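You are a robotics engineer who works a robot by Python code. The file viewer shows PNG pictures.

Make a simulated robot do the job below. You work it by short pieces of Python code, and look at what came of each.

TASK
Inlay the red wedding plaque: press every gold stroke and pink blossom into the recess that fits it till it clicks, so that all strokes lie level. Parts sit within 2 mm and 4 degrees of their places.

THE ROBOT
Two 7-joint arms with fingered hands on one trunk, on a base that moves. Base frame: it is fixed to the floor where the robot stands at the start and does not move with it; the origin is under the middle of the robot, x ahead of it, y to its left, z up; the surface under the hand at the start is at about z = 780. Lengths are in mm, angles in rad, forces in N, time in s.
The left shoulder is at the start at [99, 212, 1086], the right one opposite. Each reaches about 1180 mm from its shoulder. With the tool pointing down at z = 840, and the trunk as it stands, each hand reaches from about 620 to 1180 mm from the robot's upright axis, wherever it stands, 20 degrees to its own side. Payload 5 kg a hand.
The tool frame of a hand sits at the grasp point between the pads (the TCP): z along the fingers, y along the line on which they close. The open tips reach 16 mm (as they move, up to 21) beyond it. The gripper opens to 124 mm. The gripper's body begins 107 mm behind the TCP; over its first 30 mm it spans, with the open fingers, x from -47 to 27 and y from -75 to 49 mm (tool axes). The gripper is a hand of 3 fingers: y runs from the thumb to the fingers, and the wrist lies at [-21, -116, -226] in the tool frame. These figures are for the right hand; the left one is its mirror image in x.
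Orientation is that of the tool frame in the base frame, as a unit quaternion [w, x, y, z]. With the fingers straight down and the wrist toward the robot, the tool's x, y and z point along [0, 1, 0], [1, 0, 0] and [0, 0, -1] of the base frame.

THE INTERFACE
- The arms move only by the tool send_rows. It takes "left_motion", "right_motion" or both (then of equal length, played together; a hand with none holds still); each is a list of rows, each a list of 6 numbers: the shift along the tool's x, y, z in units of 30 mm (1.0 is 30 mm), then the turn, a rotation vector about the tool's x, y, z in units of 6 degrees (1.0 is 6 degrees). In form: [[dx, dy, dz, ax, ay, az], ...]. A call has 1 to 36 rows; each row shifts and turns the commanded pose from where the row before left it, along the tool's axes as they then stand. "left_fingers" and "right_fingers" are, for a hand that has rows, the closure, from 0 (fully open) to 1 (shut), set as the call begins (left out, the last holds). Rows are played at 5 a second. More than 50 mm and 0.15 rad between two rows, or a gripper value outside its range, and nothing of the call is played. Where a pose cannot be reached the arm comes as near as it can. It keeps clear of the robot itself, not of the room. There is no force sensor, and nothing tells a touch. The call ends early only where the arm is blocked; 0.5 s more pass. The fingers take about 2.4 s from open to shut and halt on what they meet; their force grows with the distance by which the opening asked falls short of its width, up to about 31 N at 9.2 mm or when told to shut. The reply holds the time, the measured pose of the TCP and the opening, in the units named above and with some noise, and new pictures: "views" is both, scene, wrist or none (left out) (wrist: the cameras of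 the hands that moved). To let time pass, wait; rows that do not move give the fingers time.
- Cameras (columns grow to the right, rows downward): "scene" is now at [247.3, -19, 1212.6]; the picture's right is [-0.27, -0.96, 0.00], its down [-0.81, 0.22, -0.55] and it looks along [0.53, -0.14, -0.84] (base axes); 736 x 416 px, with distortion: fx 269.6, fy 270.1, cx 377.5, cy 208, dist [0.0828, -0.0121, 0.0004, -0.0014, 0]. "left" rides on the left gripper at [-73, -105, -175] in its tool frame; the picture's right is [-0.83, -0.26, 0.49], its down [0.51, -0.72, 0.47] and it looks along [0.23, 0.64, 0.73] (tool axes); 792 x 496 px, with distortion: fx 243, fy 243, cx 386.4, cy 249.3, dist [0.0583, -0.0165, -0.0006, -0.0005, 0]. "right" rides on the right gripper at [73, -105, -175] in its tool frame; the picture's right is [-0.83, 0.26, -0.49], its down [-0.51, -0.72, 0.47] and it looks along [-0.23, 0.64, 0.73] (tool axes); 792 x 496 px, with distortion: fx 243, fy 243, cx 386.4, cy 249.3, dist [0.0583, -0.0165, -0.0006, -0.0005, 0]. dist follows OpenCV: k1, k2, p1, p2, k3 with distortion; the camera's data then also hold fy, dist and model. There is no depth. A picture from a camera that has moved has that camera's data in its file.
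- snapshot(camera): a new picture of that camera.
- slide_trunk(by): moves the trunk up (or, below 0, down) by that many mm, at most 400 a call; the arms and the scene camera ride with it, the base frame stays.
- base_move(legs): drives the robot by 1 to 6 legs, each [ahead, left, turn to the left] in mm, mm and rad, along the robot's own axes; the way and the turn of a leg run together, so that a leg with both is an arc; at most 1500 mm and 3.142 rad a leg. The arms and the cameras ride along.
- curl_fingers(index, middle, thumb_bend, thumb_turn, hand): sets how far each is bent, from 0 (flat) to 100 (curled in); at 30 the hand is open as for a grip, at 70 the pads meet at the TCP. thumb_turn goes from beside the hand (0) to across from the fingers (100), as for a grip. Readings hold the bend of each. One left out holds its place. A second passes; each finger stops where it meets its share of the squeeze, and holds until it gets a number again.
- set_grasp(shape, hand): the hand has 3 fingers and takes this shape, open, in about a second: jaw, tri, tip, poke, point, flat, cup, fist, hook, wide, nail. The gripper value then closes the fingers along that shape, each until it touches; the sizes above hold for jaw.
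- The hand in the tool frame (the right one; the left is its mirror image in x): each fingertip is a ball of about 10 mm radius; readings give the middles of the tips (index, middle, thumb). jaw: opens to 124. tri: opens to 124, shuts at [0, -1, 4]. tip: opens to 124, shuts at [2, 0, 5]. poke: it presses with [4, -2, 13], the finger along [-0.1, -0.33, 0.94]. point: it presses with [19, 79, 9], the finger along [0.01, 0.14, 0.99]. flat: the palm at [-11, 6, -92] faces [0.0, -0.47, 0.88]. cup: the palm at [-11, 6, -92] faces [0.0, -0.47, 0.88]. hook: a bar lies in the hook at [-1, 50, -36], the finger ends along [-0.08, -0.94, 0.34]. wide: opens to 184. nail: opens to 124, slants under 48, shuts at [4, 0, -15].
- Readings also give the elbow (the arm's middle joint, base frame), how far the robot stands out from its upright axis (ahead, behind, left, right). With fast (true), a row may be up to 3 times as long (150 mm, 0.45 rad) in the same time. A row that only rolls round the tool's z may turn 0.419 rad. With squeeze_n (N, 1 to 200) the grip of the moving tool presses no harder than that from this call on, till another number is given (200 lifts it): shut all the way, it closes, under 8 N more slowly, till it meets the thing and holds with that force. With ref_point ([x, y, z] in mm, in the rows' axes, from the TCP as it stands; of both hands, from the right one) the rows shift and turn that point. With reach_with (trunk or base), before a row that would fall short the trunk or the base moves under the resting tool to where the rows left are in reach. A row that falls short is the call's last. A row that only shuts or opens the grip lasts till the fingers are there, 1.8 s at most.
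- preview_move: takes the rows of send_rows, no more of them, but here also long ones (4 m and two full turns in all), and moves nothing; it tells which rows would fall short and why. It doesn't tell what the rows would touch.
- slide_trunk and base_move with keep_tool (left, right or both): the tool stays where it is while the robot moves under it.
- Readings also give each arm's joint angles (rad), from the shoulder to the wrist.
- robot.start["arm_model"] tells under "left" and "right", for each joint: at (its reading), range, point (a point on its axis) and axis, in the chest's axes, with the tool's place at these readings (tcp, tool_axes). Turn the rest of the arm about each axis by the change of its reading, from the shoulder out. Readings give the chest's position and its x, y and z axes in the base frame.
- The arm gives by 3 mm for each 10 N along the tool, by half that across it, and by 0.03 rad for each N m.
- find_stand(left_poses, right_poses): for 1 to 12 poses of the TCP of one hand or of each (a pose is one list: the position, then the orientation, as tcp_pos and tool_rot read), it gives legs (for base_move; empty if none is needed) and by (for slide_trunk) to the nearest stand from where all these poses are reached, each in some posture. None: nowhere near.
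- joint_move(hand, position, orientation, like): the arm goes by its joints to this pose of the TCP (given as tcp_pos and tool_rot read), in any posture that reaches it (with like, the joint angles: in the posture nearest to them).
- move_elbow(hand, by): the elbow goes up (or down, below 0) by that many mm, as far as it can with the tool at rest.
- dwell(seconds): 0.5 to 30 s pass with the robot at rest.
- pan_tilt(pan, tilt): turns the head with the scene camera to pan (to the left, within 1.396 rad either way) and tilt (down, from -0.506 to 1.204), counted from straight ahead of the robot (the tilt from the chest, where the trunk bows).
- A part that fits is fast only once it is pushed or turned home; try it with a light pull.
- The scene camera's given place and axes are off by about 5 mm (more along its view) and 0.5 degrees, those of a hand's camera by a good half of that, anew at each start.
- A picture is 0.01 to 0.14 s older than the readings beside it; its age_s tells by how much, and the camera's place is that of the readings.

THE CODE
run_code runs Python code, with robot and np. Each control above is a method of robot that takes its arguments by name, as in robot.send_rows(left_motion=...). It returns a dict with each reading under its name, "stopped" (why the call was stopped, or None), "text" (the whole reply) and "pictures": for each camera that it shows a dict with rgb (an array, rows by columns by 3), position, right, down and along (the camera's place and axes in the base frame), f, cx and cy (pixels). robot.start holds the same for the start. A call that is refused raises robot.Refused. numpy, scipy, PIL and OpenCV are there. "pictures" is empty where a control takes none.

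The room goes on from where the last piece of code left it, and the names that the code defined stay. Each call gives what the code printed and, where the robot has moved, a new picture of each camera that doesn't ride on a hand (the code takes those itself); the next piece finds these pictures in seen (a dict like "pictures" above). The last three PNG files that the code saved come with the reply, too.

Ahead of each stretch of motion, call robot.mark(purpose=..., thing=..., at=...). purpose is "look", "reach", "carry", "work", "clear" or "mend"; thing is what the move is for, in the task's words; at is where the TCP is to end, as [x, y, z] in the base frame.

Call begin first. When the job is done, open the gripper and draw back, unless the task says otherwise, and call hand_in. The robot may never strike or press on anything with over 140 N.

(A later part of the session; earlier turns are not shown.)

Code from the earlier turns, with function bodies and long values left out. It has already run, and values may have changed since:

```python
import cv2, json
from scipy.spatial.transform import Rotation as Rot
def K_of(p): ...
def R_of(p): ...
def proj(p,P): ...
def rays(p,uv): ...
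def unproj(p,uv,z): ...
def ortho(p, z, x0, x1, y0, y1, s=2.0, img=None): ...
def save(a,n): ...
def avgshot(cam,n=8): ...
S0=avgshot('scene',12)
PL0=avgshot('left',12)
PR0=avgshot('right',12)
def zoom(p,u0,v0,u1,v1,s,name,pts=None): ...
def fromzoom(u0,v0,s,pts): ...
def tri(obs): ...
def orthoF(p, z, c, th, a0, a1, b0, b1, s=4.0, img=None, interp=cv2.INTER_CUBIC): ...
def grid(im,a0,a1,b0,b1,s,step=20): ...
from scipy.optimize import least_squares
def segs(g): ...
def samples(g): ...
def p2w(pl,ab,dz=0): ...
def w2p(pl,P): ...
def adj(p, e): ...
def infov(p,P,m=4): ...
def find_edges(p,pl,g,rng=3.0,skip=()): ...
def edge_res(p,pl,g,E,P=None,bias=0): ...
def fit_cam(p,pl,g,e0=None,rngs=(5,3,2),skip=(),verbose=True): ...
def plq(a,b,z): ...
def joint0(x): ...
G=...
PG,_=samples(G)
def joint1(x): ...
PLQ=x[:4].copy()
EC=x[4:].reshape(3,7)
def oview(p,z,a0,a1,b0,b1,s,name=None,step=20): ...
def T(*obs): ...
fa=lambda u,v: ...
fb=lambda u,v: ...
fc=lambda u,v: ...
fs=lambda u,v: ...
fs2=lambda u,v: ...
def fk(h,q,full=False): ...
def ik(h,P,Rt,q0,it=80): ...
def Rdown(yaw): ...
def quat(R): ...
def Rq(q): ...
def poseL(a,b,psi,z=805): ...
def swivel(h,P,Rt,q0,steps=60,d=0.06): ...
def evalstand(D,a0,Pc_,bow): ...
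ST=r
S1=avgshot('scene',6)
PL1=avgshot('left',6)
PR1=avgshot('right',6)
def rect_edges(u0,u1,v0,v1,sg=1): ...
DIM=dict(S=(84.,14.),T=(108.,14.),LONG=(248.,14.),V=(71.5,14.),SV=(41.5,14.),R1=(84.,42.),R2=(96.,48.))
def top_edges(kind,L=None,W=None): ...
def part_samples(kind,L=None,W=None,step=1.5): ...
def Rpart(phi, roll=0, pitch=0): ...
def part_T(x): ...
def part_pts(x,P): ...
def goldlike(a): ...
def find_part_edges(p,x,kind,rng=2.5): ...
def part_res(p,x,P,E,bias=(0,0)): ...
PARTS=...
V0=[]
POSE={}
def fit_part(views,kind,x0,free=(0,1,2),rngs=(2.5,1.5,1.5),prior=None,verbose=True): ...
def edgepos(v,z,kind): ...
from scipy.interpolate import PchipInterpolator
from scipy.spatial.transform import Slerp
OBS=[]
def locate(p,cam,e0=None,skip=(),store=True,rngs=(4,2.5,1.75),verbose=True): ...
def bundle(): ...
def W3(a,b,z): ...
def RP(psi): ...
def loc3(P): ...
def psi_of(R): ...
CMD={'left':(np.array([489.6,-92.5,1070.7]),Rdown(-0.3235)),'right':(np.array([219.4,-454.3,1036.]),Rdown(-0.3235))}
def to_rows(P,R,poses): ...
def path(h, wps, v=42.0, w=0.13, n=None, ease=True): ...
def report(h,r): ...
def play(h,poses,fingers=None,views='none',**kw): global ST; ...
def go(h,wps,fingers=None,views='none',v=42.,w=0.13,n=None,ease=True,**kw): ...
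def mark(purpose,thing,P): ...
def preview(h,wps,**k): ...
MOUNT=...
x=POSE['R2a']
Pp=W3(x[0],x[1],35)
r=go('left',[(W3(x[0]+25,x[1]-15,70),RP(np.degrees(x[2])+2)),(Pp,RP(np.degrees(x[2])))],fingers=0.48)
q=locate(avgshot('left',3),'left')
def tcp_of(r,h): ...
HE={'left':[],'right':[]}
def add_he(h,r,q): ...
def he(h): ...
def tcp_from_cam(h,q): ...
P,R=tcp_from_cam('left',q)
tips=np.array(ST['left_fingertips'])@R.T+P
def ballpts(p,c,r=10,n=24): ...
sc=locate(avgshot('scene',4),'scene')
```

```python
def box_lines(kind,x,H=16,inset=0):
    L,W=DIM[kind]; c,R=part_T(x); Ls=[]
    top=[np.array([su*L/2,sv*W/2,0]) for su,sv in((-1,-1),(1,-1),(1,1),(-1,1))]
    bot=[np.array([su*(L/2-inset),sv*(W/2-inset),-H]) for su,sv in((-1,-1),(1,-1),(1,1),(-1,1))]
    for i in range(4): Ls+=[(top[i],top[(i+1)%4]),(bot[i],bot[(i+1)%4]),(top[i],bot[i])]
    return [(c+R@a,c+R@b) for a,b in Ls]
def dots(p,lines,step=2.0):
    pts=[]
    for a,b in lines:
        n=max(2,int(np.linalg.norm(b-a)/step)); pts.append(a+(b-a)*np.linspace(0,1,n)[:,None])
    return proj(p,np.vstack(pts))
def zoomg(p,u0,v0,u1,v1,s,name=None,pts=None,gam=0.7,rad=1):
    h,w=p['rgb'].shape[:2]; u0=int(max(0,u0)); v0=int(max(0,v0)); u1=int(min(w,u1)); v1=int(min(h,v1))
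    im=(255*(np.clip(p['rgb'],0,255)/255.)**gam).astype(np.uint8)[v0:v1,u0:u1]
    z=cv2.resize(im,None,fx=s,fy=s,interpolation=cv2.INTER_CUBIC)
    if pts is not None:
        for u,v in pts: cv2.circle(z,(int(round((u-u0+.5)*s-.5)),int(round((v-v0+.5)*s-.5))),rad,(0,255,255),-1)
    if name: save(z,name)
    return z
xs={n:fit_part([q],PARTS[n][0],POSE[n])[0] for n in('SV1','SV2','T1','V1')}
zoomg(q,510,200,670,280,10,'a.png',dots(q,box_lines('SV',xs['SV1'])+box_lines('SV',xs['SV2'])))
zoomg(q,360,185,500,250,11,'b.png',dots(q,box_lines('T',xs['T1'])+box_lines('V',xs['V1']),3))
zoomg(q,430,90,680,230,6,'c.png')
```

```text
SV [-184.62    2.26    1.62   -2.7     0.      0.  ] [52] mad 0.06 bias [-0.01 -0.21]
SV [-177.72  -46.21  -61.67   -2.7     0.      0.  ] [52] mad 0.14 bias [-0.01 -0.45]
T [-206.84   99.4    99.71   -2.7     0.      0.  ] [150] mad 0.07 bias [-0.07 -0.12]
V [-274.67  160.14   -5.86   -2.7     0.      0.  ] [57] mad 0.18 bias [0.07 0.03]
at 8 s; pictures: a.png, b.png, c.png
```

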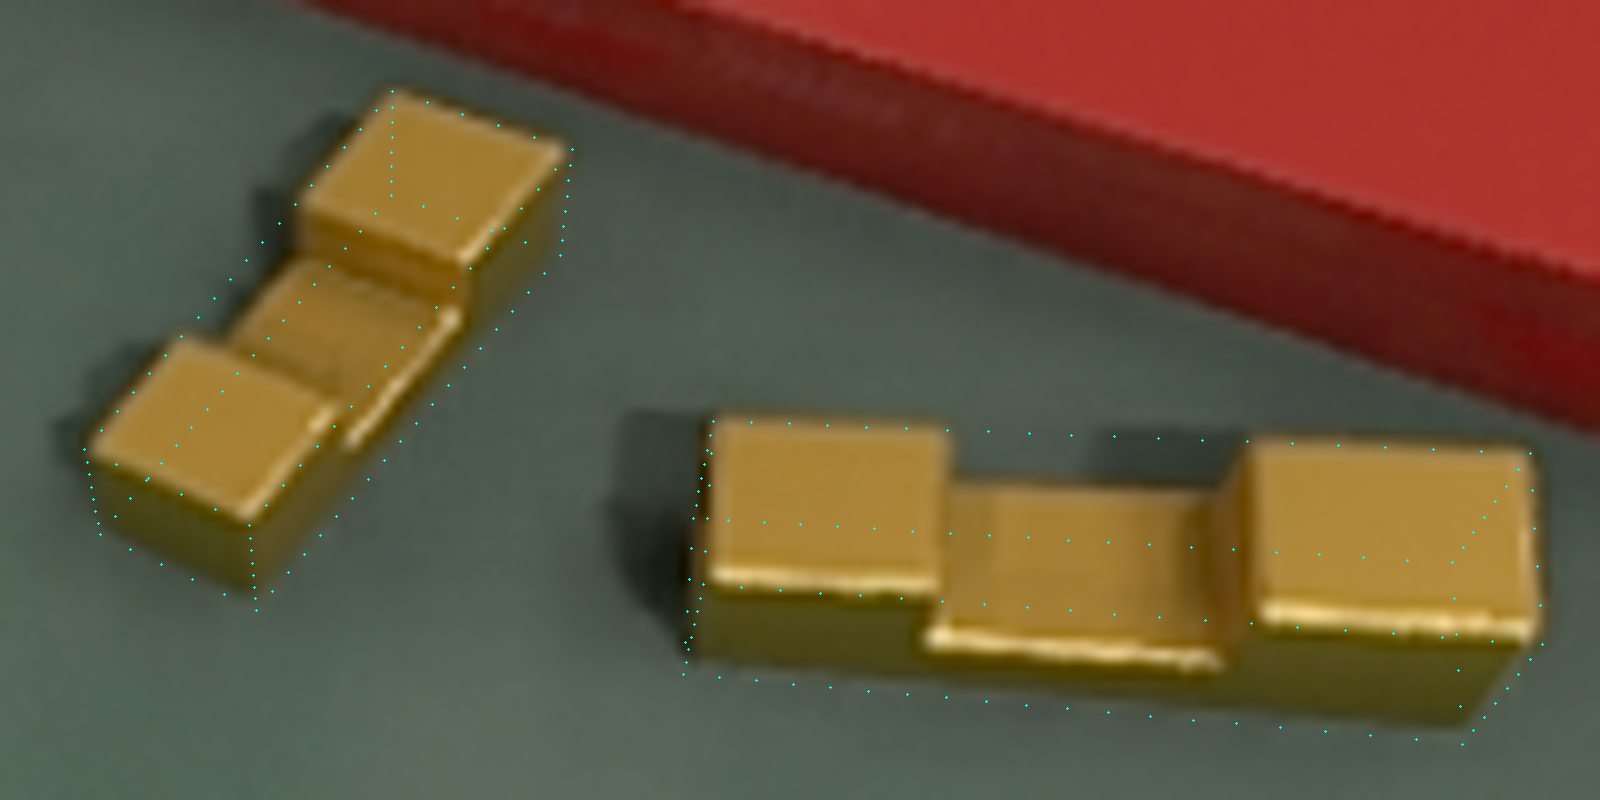

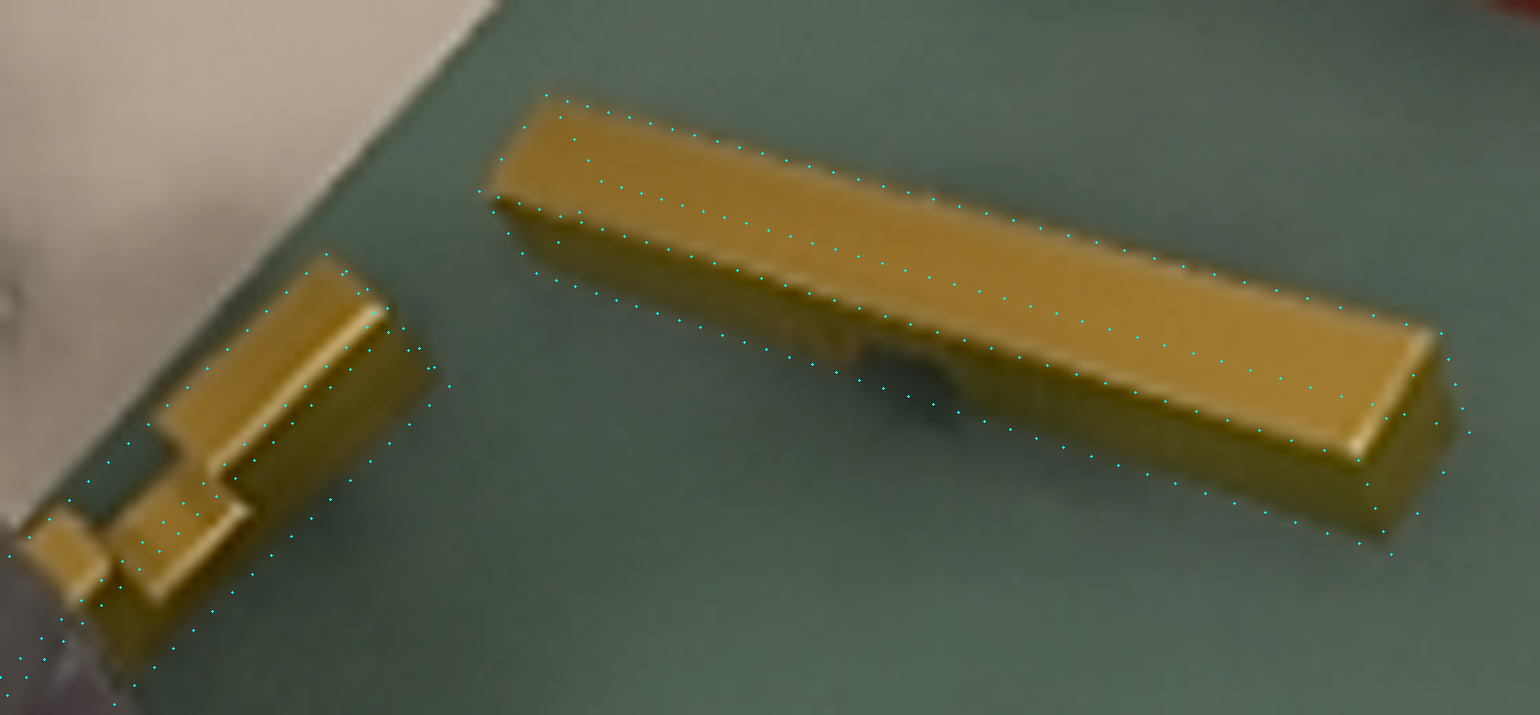

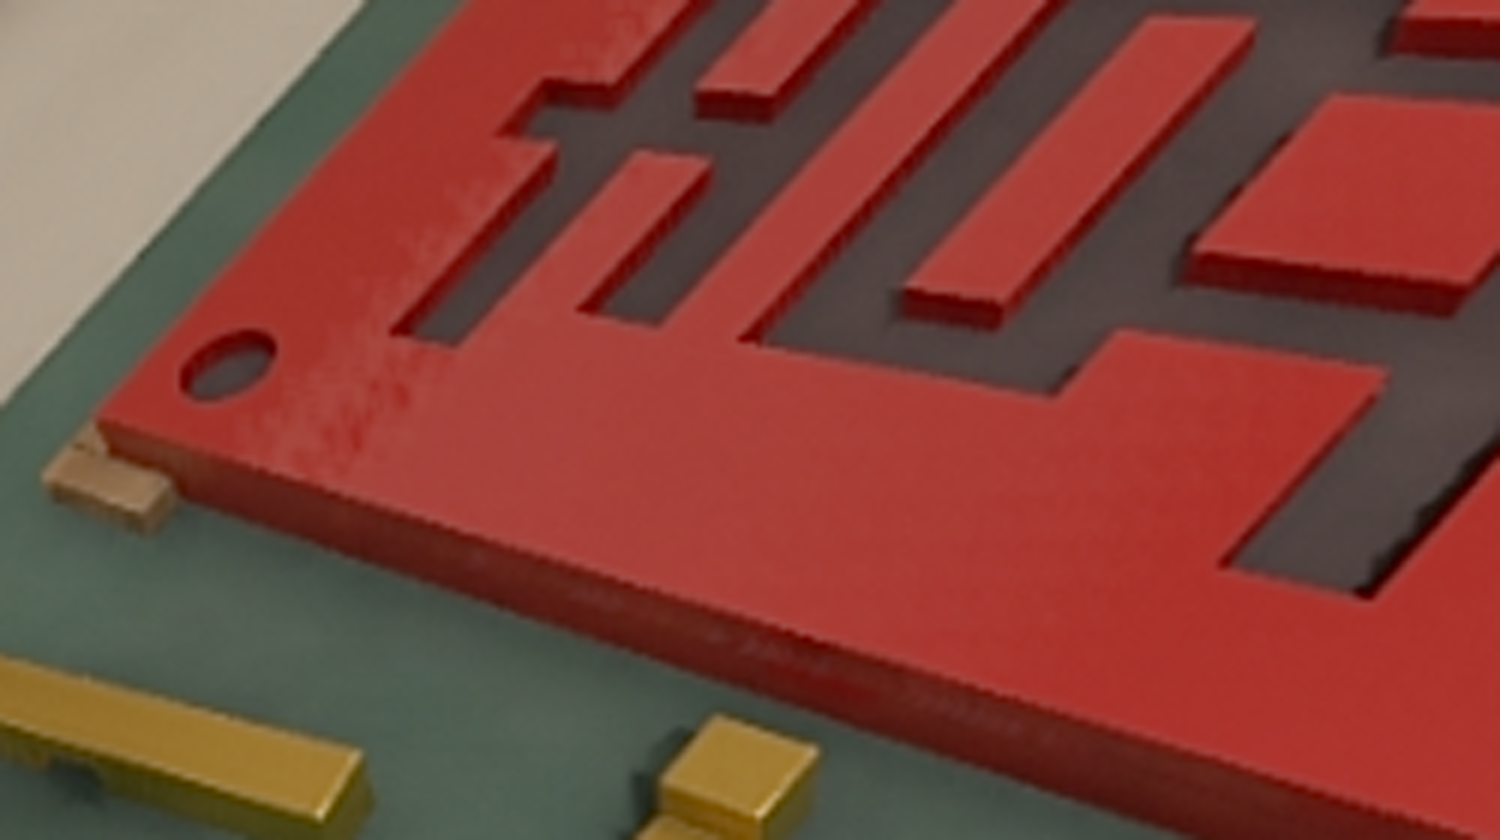

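```python
def rebase(h,q=None,r=None):
    if q is not None: P,R=tcp_from_cam(h,q)
    else: P,R=tcp_of(r or ST,h)
    CMD[h]=(P,R)
def hold(h,n): return [CMD[h]]*n
rebase('left',q)
x=POSE['R2a']; Rg=RP(np.degrees(x[2])); Pg=W3(x[0],x[1],-0.7)+Rg@np.array([0.3,1.35,0])
mark('reach','gold stroke (large ring)',Pg)
go('left',[(Pg,Rg)],n=3)
r=play('left',hold('left',1),fingers=1.0,squeeze_n=20)
print(r['left_bend'])
q=locate(avgshot('left',3),'left'); add_he('left',r,q)
P,R=tcp_from_cam('left',q); print(loc3(P),psi_of(R))
xg,_=fit_part([q],'R2',POSE['R2a']); fit_part([q],'R2',xg,free=range(6))
zoomg(q,320,230,480,370,7,'a.png',proj(q,part_pts(xg,part_samples('R2')[0])))
sc=locate(avgshot('scene',3),'scene'); zoomg(sc,215,140,305,220,10,'b.png');
```

```text
t=8.7 left at [-320.5   60.5   -0.4] psi -22.6 | meas-cmd [-1.6  1.5  0.3] [-0.2   0.16  0.27] w 64.0 [[0.1, 41.8, 5.0], [12.8, -3.6, -57.0], [-0.7, -44.5, 4.2]] stopped: None
t=10.6 left at [-3.205e+02  6.050e+01 -3.000e-01] psi -22.4 | meas-cmd [-1.6  1.5  0.4] [-0.15  0.06  0.01] w 41.6 [[-0.8, 30.8, 5.3], [13.2, -5.0, -65.7], [0.1, -34.1, 3.0]] stopped: None
[56.0, 97.0, 56.0, 100.0]
left n 470 mad 0.053 e [ 3.66  1.27 -0.13] [-0.35  0.48 -0.02]
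[-319.72202471   59.15605572   -0.44030062] -22.45020177771934
R2 [-319.29   56.57  -22.95   -2.7     0.      0.  ] [180] mad 0.12 bias [-0.02 -0.02]
R2 [-318.92   58.85  -23.43   -6.46    1.37   -0.67] [185] mad 0.07 bias [0.02 0.01]
scene n 1196 mad 0.075 e [-1.49  2.3  -7.8 ] [ 0.24 -0.36 -0.27]
at 11 s; pictures: scene, a.png, b.png
```

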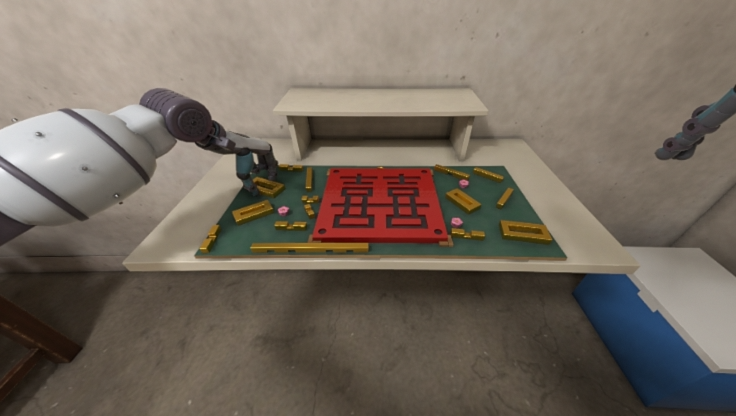

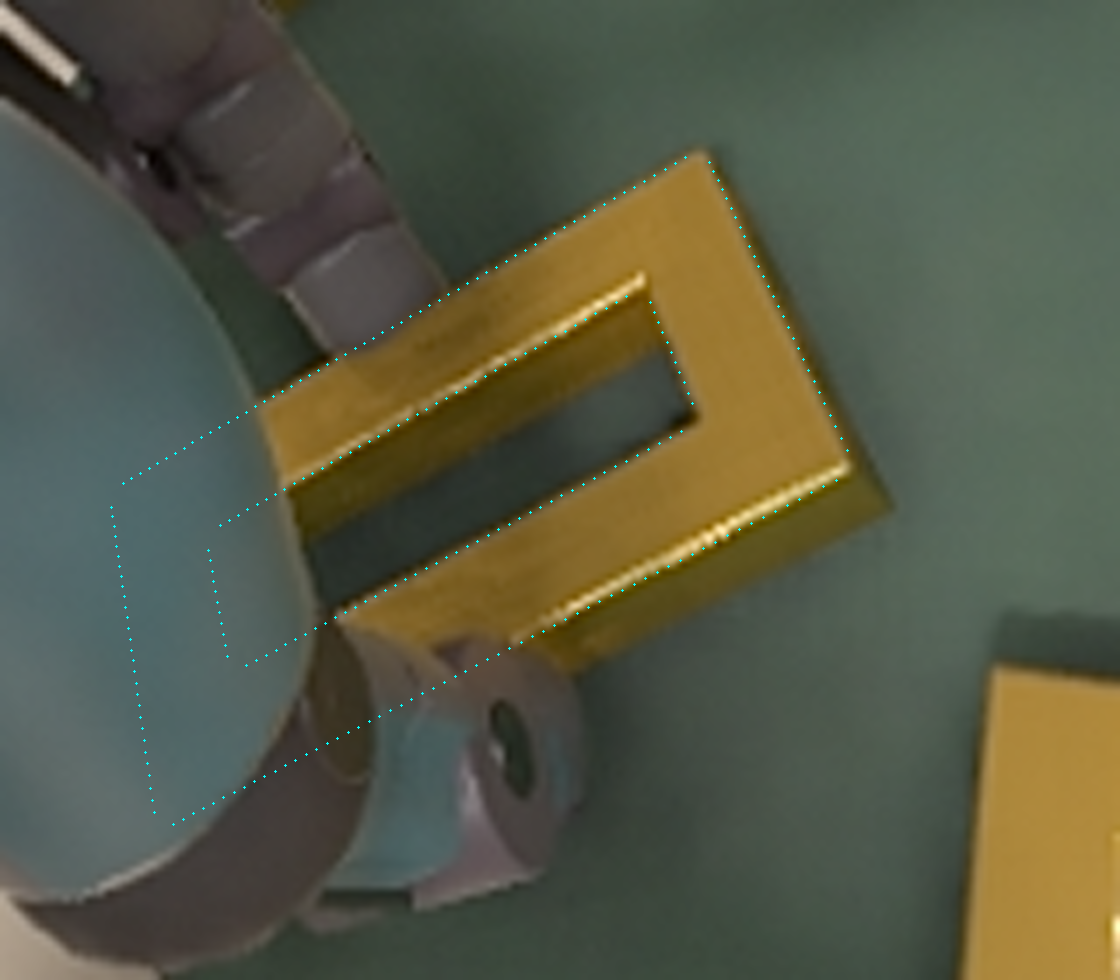

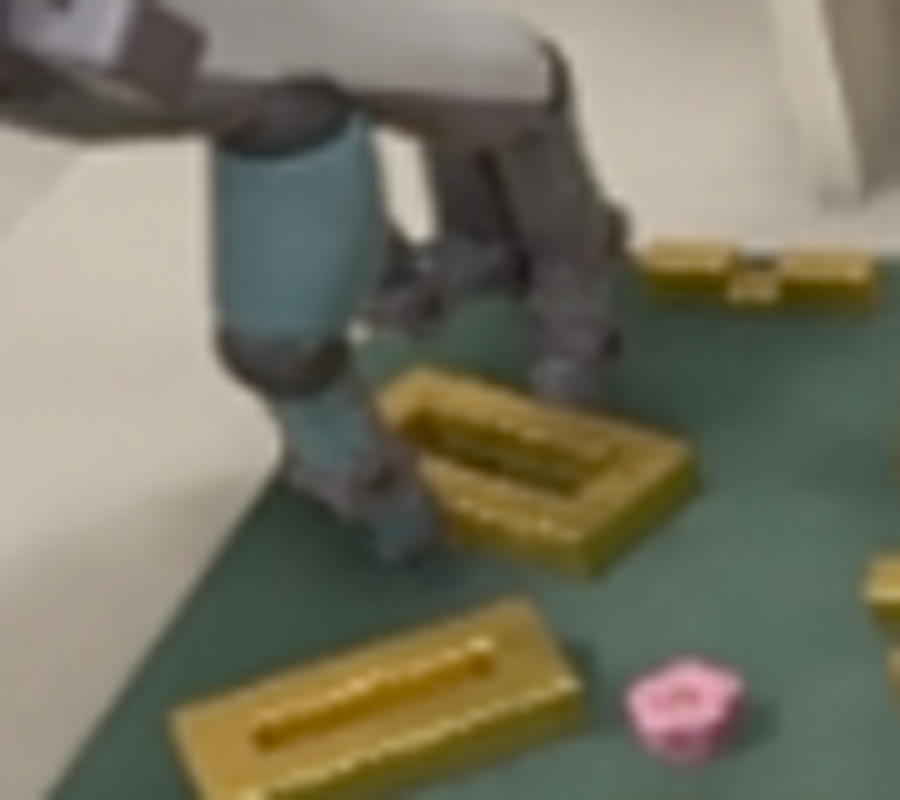

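```python
def x_from_T(c,R):
    ab=w2p(PLQ,c)[0]; R0=Rot.from_rotvec([0,0,PLQ[3]-np.pi/2]).as_matrix(); M=R0.T@R
    phi=np.arctan2(M[1,0]-M[0,1],M[0,0]+M[1,1]); rv=Rot.from_matrix(Rot.from_rotvec([0,0,-phi]).as_matrix()@M).as_rotvec()
    return np.array([ab[0],ab[1],phi,c[2]-PLQ[2],rv[0],rv[1]])
def in_tool(h,q,x):
    P,R=tcp_from_cam(h,q); c,Rp=part_T(x); return R.T@(c-P),R.T@Rp
def from_tool(PR,g):
    P,R=PR; return x_from_T(P+R@g[0],R@g[1])
def tool_for(g,x):
    c,Rp=part_T(x); R=Rp@g[1].T; return c-R@g[0],R
def px(x): return np.round([x[0],x[1],np.degrees(x[2]),x[3],np.degrees(x[4]),np.degrees(x[5])],2)
GR=in_tool('left',q,xg); print(np.round(GR[0],2)); Qg=q
CMD['left']=(CMD['left'][0]+np.array([0,0,0.]),CMD['left'][1])
tx=np.array([-62,-92,0,19.]); Ph,Rh=tool_for(GR,tx); P0,R0=CMD['left']; up=np.array([0,0,1.])
mark('carry','gold stroke (large ring)',Ph-8*up)
r=go('left',[(P0+32*up,R0),(0.5*(P0+Ph)+38*up,Slerp([0,1],Rot.from_matrix([R0,Rh]))(0.5).as_matrix()),(Ph+16*up,Rh),(Ph,Rh)])
q=locate(avgshot('left',3),'left'); add_he('left',r,q)
P,R=tcp_from_cam('left',q); print(loc3(P),psi_of(R))
xp=from_tool((P,R),GR); print('pred',px(xp))
sc=locate(avgshot('scene',4),'scene')
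x1,_=fit_part([q],'R2',xp); x2,_=fit_part([q,sc],'R2',xp,free=range(6)); fit_part([sc],'R2',x1)
zoomg(q,320,230,480,370,7,'a.png',proj(q,part_pts(x2,part_samples('R2')[0])))
zoomg(sc,300,160,400,250,10,'b.png',proj(sc,part_pts(x2,part_samples('R2',step=4)[0]))); save(q['rgb'],'c.png')
```

```text
[-1.39 -2.23  2.25]
t=13.6 left at [-64.5 -89.2  20.1] psi 0.0 | meas-cmd [-1.1  0.6 -1.2] [-0.27  0.33  0.46] w 40.8 [[-0.8, 30.8, 5.3], [13.2, -4.4, -71.3], [-0.1, -31.6, 4.3]] stopped: None
left n 984 mad 0.066 e [2.55 0.45 1.16] [-0.3   0.47 -0.04]
[-64.73376684 -89.07639893  19.6716952 ] 0.13823237840699995
pred [-63.36 -91.29  -0.36  17.4    0.14   0.36]
scene n 820 mad 0.077 e [-1.72  2.22 -7.56] [ 0.23 -0.34 -0.27]
R2 [-63.17 -91.01  -0.48  17.4    0.14   0.36] [178] mad 0.12 bias [-0.04  0.  ]
R2 [-6.341e+01 -9.012e+01 -5.900e-01  1.600e+01 -7.000e-02  5.300e-01] [182, 212] mad 0.14 bias [0.09 0.01]
R2 [-62.9  -91.58  -1.37  17.4    0.14   0.36] [211] mad 0.09 bias [0.15 0.  ]
at 14 s; pictures: scene, a.png, b.png, c.png
```

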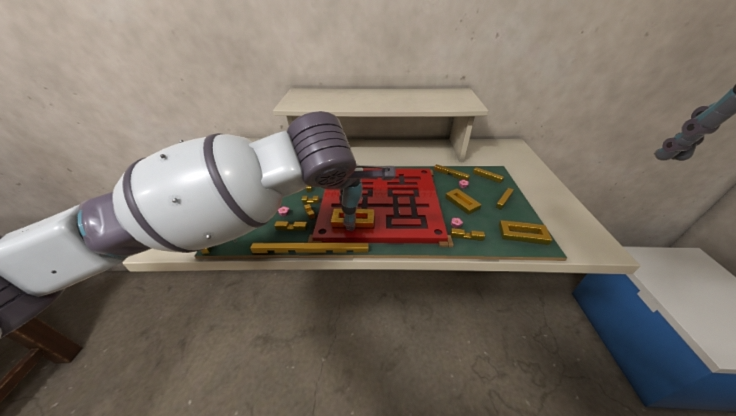

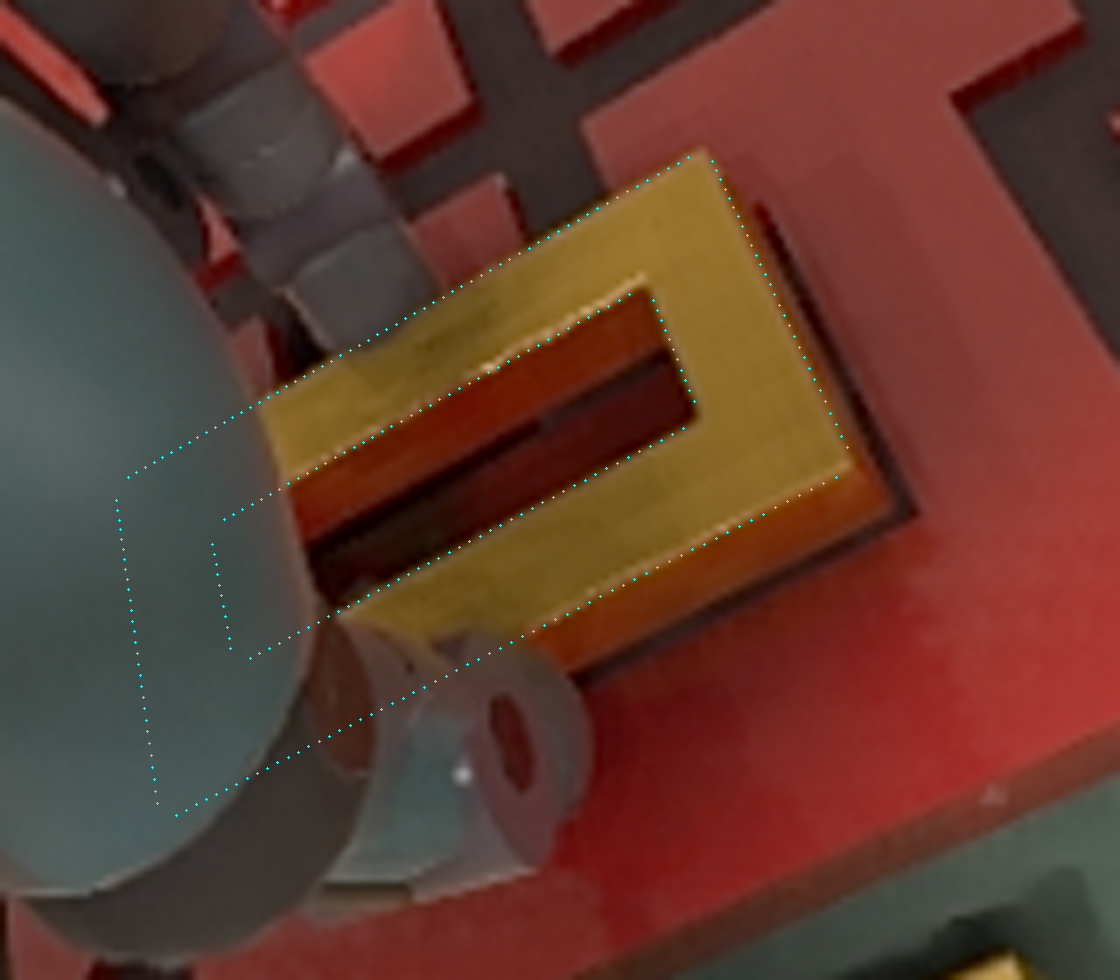

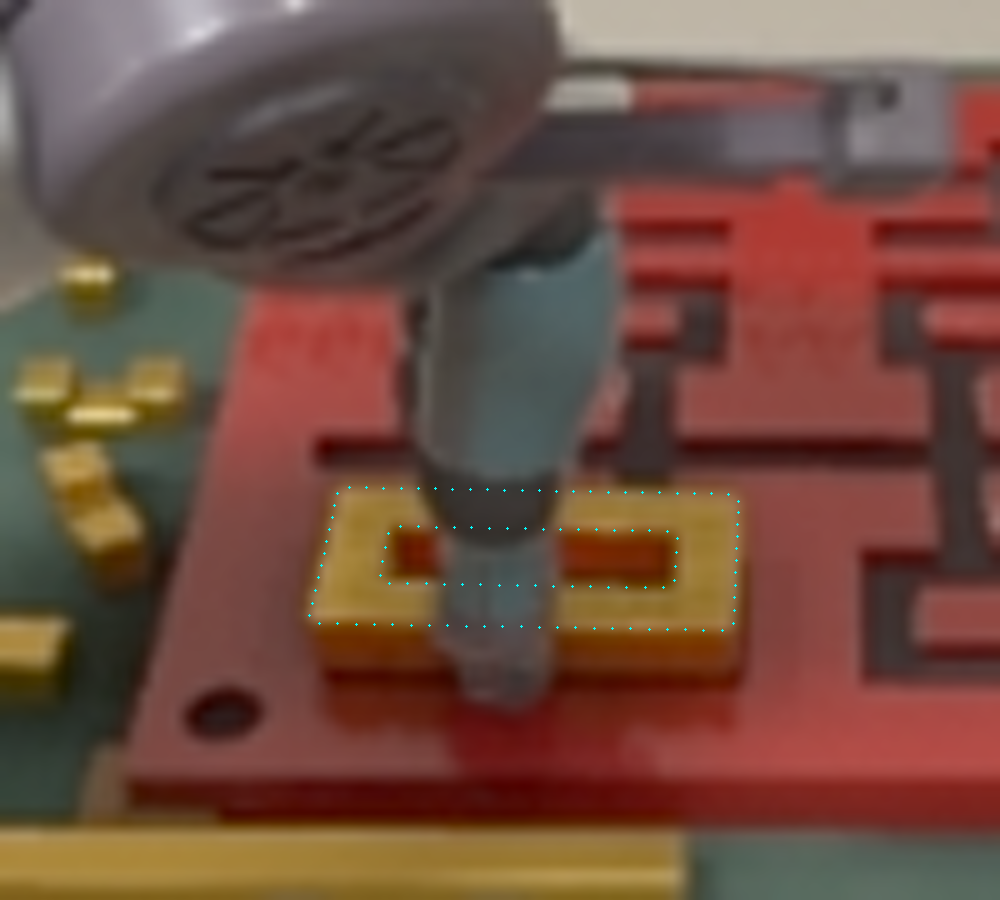

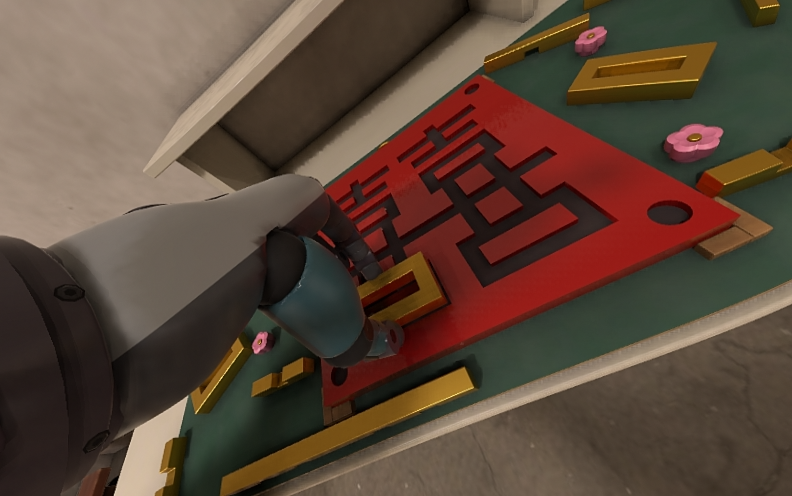

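```python
def nudge(h,xnow,da,db,dz=0,dphi=0,droll=0,dpitch=0,PR=None):
    # move the commanded pose so that the held part shifts by this much (turns about the part's centre; degrees)
    c,Rp=part_T(xnow); P,R=CMD[h]
    Pa=P if PR is None else PR[0]
    dR=Rot.from_rotvec([0,0,np.radians(dphi)]).as_matrix()@Rot.from_rotvec(Rp@np.radians([droll,dpitch,0])).as_matrix()
    d=W3(da,db,dz)-W3(0,0,0)
    return (P+d+(dR-np.eye(3))@(Pa-c),dR@R)
Pprev,Rprev=P,R
r=go('left',[nudge('left',x1,1.25,-1.25,0,0.55)],n=1)
q=locate(avgshot('left',3),'left'); add_he('left',r,q)
P,R=tcp_from_cam('left',q); print(loc3(P),psi_of(R),'moved',np.round(loc3(P)-loc3(Pprev),2),np.round(np.degrees(Rot.from_matrix(Rprev.T@R).as_rotvec()),2))
xp=from_tool((P,R),GR); print('pred',px(xp))
sc=locate(avgshot('scene',4),'scene')
x1,_=fit_part([q],'R2',xp); x2,_=fit_part([q,sc],'R2',xp,free=range(6)); fit_part([sc],'R2',x1)
zoomg(q,350,240,460,350,10,'a.png',dots(q,box_lines('R2',x1),3));
```

```text
t=14.1 left at [-64.5 -91.4  19.8] psi 0.9 | meas-cmd [-2.3 -0.3 -1.5] [-0.27  0.33  0.19] w 40.8 [[-0.8, 30.8, 5.3], [13.2, -4.4, -71.3], [-0.1, -31.6, 4.3]] stopped: None
left n 981 mad 0.06 e [ 3.3   0.83 -0.04] [-0.24  0.48  0.05]
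[-63.78843826 -90.23877387  19.85389863] 0.8006693967488794 moved [ 0.95 -1.16  0.18] [-0.04 -0.05 -0.66]
pred [-62.39 -92.44   0.3   17.58   0.19   0.31]
scene n 808 mad 0.076 e [-1.71  2.26 -7.73] [ 0.24 -0.34 -0.26]
R2 [-62.04 -91.84   0.13  17.58   0.19   0.31] [176] mad 0.12 bias [-0.04  0.  ]
R2 [-6.235e+01 -9.103e+01  1.600e-01  1.630e+01  4.000e-02  6.300e-01] [180, 211] mad 0.1 bias [ 0.08 -0.  ]
R2 [-62.14 -92.36  -0.38  17.58   0.19   0.31] [211] mad 0.08 bias [0.11 0.  ]
at 14 s; pictures: scene, a.png
```

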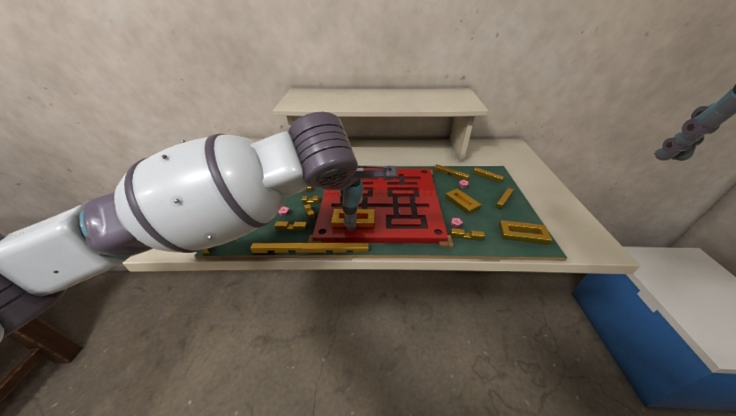

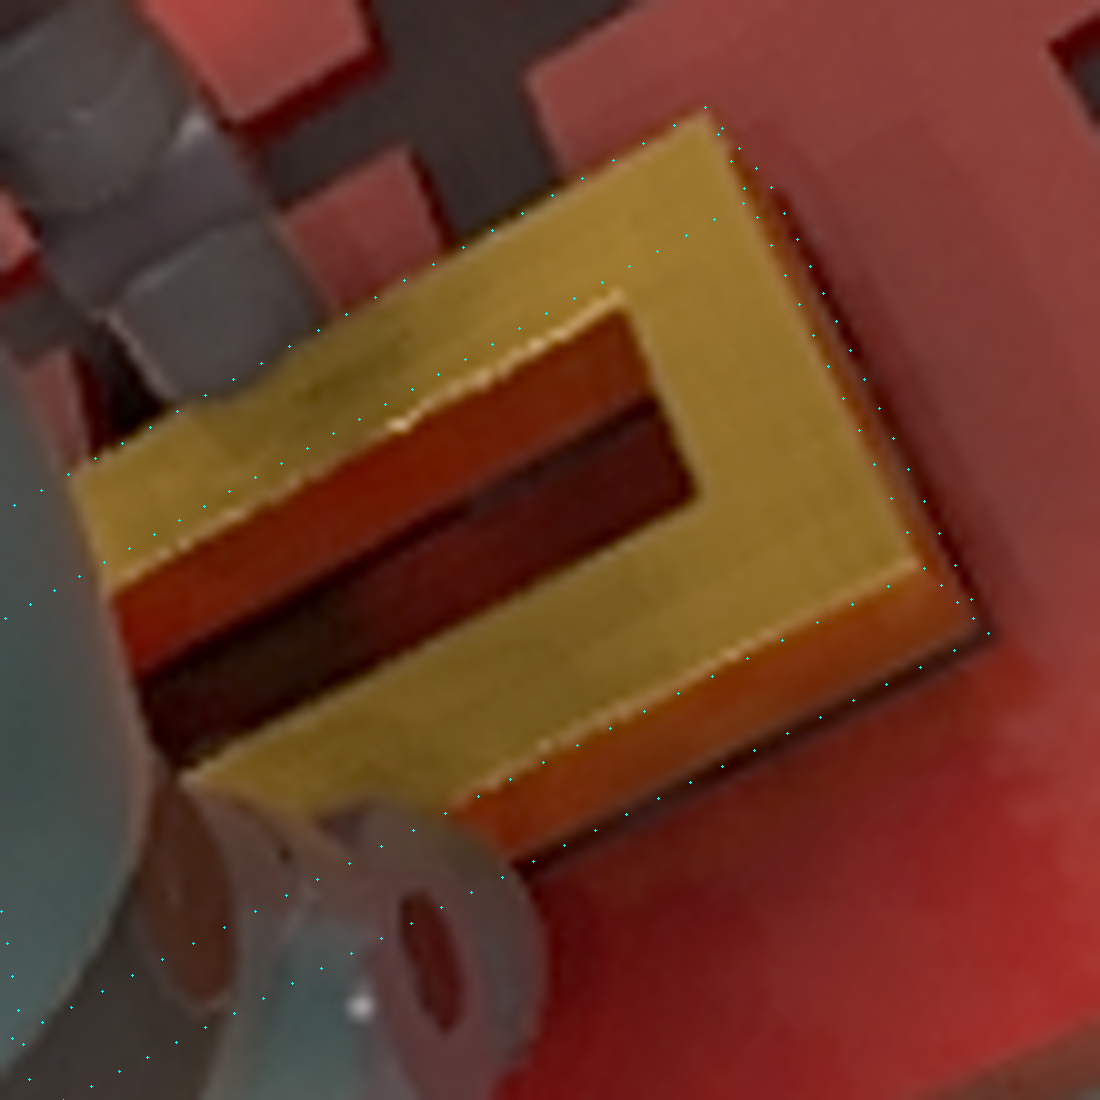

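```python
Pprev,Rprev=P,R
r=go('left',[nudge('left',x1,0.1,-0.2,-4.5,0)],n=2)
q=locate(avgshot('left',3),'left'); add_he('left',r,q)
P,R=tcp_from_cam('left',q); print(loc3(P),psi_of(R),'moved',np.round(loc3(P)-loc3(Pprev),2),np.round(np.degrees(Rot.from_matrix(Rprev.T@R).as_rotvec()),2))
xp=from_tool((P,R),GR); print('pred',px(xp))
sc=locate(avgshot('scene',4),'scene')
x1,_=fit_part([q],'R2',xp); x2,_=fit_part([q,sc],'R2',xp,free=range(6)); fit_part([q],'R2',[-62,-92,0,xp[3]],free=(3,4,5))
zoomg(q,350,240,460,350,10,'a.png',dots(q,box_lines('R2',x1),3));
```

```text
t=14.7 left at [-63.9 -90.7  16.4] psi 0.9 | meas-cmd [-1.9  0.6 -0.4] [-0.27  0.33  0.19] w 40.8 [[-0.8, 30.8, 5.3], [13.2, -4.4, -71.3], [-0.1, -31.6, 4.3]] stopped: None
left n 978 mad 0.058 e [ 4.32 -0.   -0.07] [-0.24  0.48 -0.06]
[-63.46365128 -90.42213282  17.03863883] 0.9475165847107215 moved [ 0.32 -0.18 -2.82] [-0.02  0.   -0.15]
pred [-62.06 -92.61   0.45  14.76   0.21   0.31]
scene n 804 mad 0.075 e [-0.93  2.67 -7.73] [ 0.28 -0.4  -0.22]
R2 [-61.82 -91.88   0.64  14.76   0.21   0.31] [178] mad 0.11 bias [-0.02  0.  ]
R2 [-61.81 -91.46   0.13  14.09  -0.26  -0.48] [182, 207] mad 0.09 bias [0.07 0.  ]
R2 [-62.   -92.     0.    15.    -0.77  -0.5 ] [179] mad 0.12 bias [0.03 0.  ]
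at 15 s; pictures: scene, a.png
```

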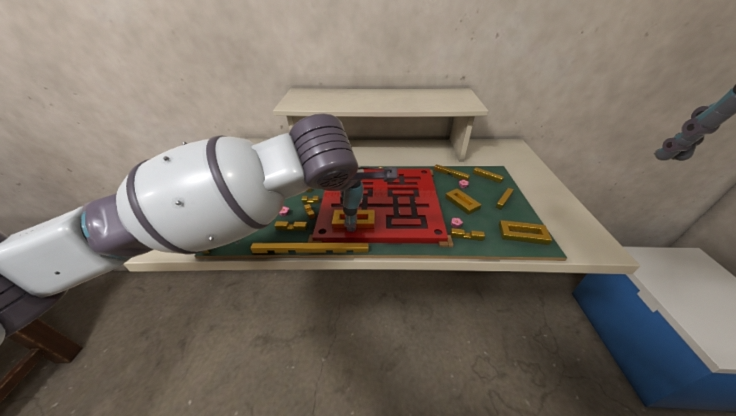

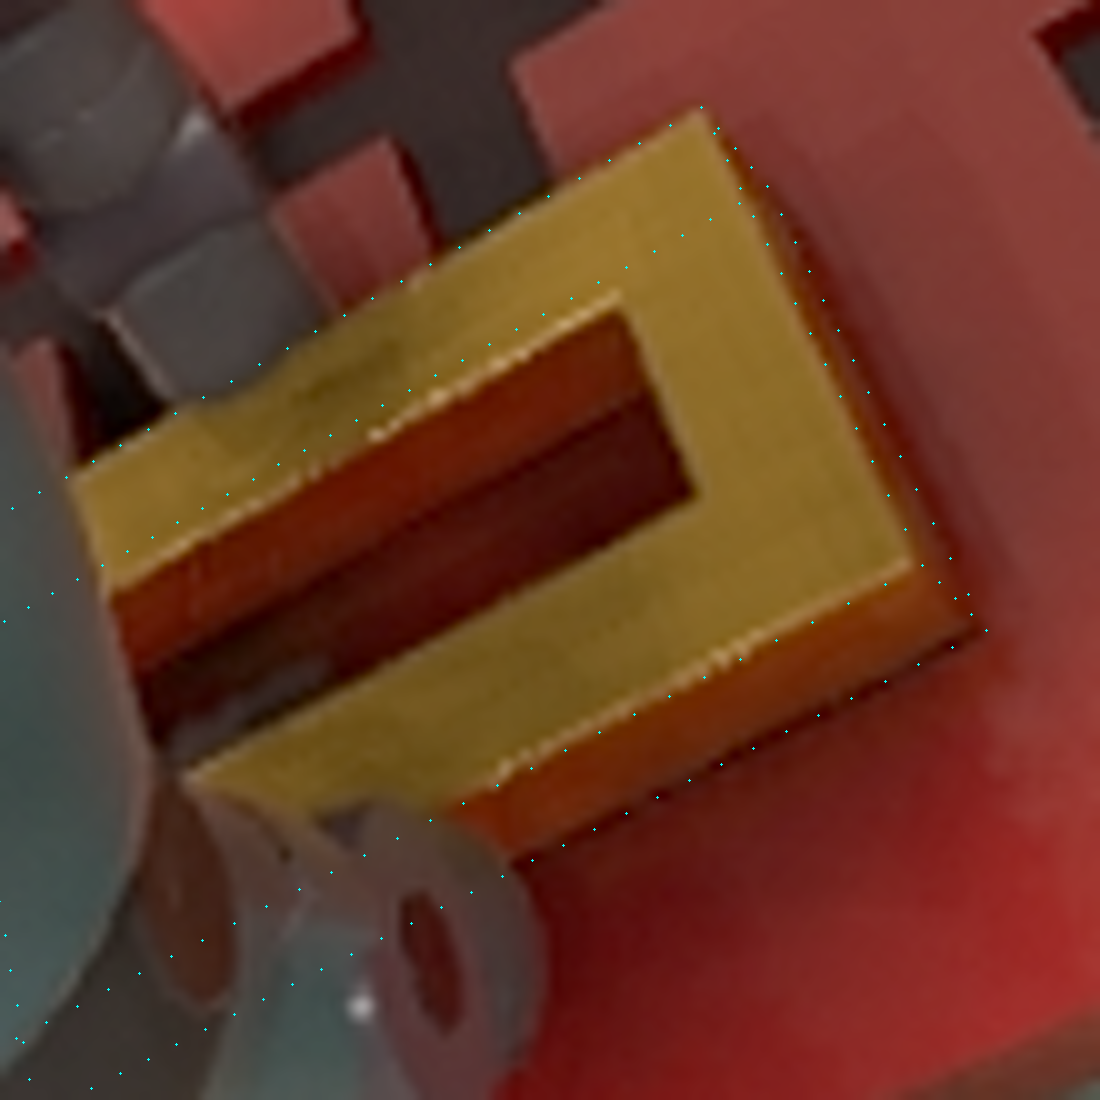

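```python
def meas(h,kind,r,g=None,show=True,target=None,n=3):
    global q,sc,P,R,xp,x1,x2,Pprev,Rprev
    Pprev,Rprev=P,R
    q=locate(avgshot(h,n),h,skip=SKIP); add_he(h,r,q)
    P,R=tcp_from_cam(h,q); print('cam tcp',np.round(loc3(P),2),round(psi_of(R),2),'moved',np.round(loc3(P)-loc3(Pprev),2),np.round(np.degrees(Rot.from_matrix(Rprev.T@R).as_rotvec()),2),'lag',np.round(loc3(P)-loc3(CMD[h][0]),2))
    xp=from_tool((P,R),GR if g is None else g); print('pred',px(xp))
    sc=locate(avgshot('scene',4),'scene',skip=SKIP,verbose=False)
    x1,_=fit_part([q],kind,xp); x2,_=fit_part([q,sc],kind,x1,free=range(6))
    if target is not None: fit_part([q],kind,[target[0],target[1],target[2],xp[3]],free=(3,4,5))
    if show: zoomg(q,330,225,480,365,7,'a.png',dots(q,box_lines(kind,x1),3))
SKIP=set(); np.set_printoptions(suppress=True)
mark('work','gold stroke (large ring)',CMD['left'][0]-4*up)
r=go('left',[nudge('left',x1,0,0,-4,0)],n=2)
meas('left','R2',r,target=(-62,-92,0))
```

```text
t=15.3 left at [-63.9 -90.9  16.2] psi 0.9 | meas-cmd [-1.8  0.4  3.4] [-0.27  0.33  0.12] w 41.0 [[-0.8, 30.8, 5.3], [13.2, -4.4, -71.3], [1.0, -31.9, 4.1]] stopped: None
left n 977 mad 0.057 e [ 4.31 -0.07 -0.15] [-0.24  0.47 -0.06]
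cam tcp [-63.48 -90.62  16.84] 0.96 moved [-0.02 -0.2  -0.2 ] [-0.02 -0.08 -0.01] lag [-1.42  0.62  4.08]
pred [-62.07 -92.81   0.46  14.57   0.24   0.24]
R2 [-61.67 -91.9    0.23  14.57   0.24   0.24] [177] mad 0.12 bias [-0.04  0.  ]
R2 [-61.81 -91.46   0.22  13.88  -0.06   0.39] [180, 206] mad 0.1 bias [0.06 0.01]
R2 [-62.   -92.     0.    14.79  -0.69   0.24] [177] mad 0.13 bias [ 0.03 -0.  ]
at 15 s; pictures: scene, a.png
```

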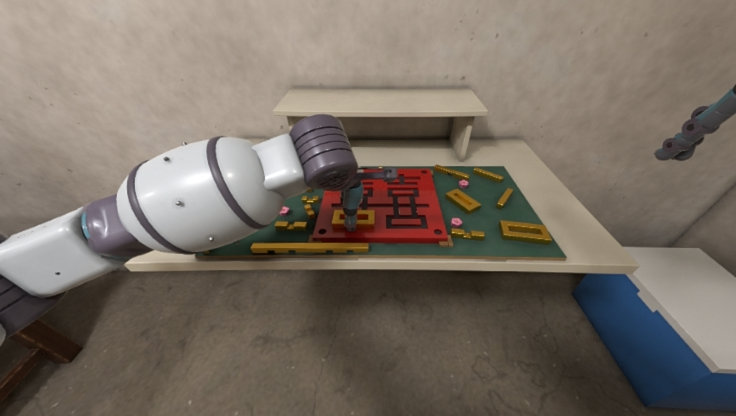

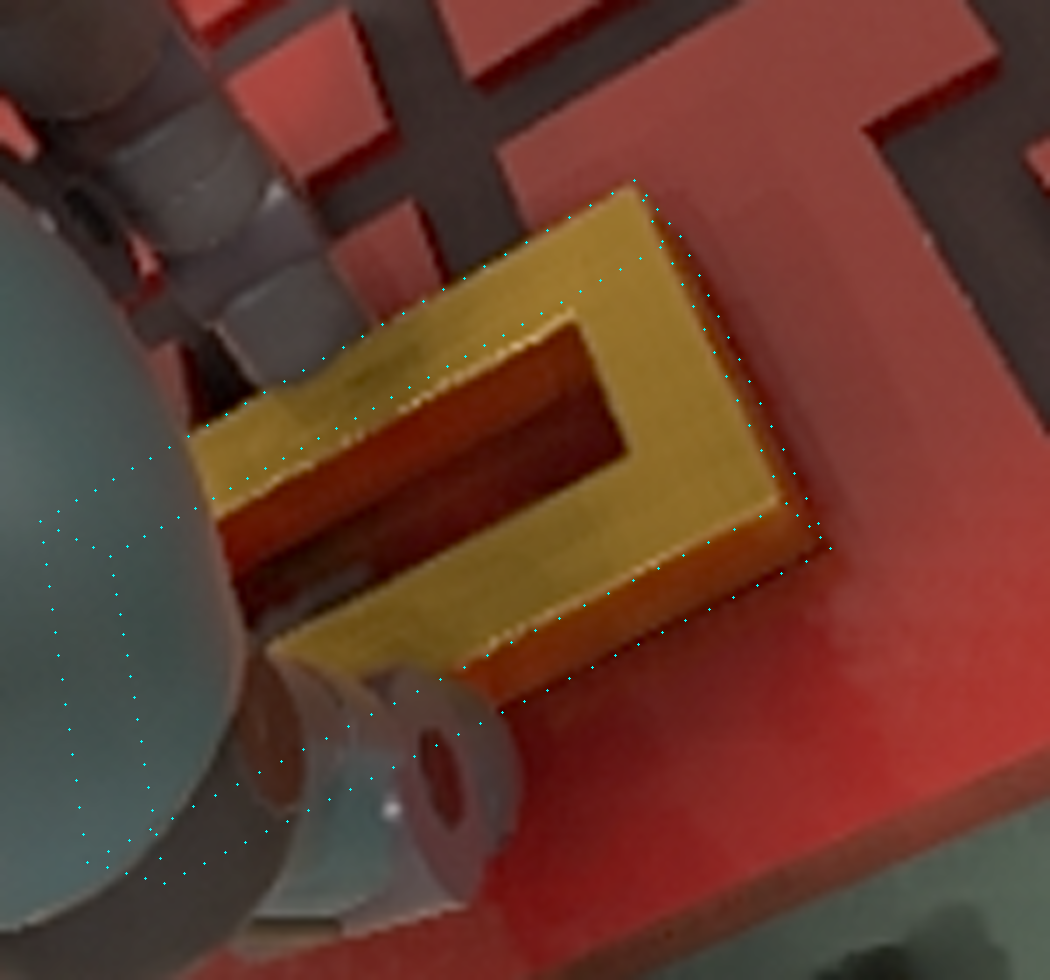

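```python
zoomg(q,560,30,730,115,9,'a.png',dots(q,box_lines('R1',POSE['R1b']),4))
zoomg(q,650,110,792,205,10,'b.png',dots(q,box_lines('V',POSE['V4']),3))
zoomg(q,475,5,620,80,10,'c.png',dots(q,box_lines('T',POSE['T2']),4));
```

```text
at 15 s; pictures: a.png, b.png, c.png
```

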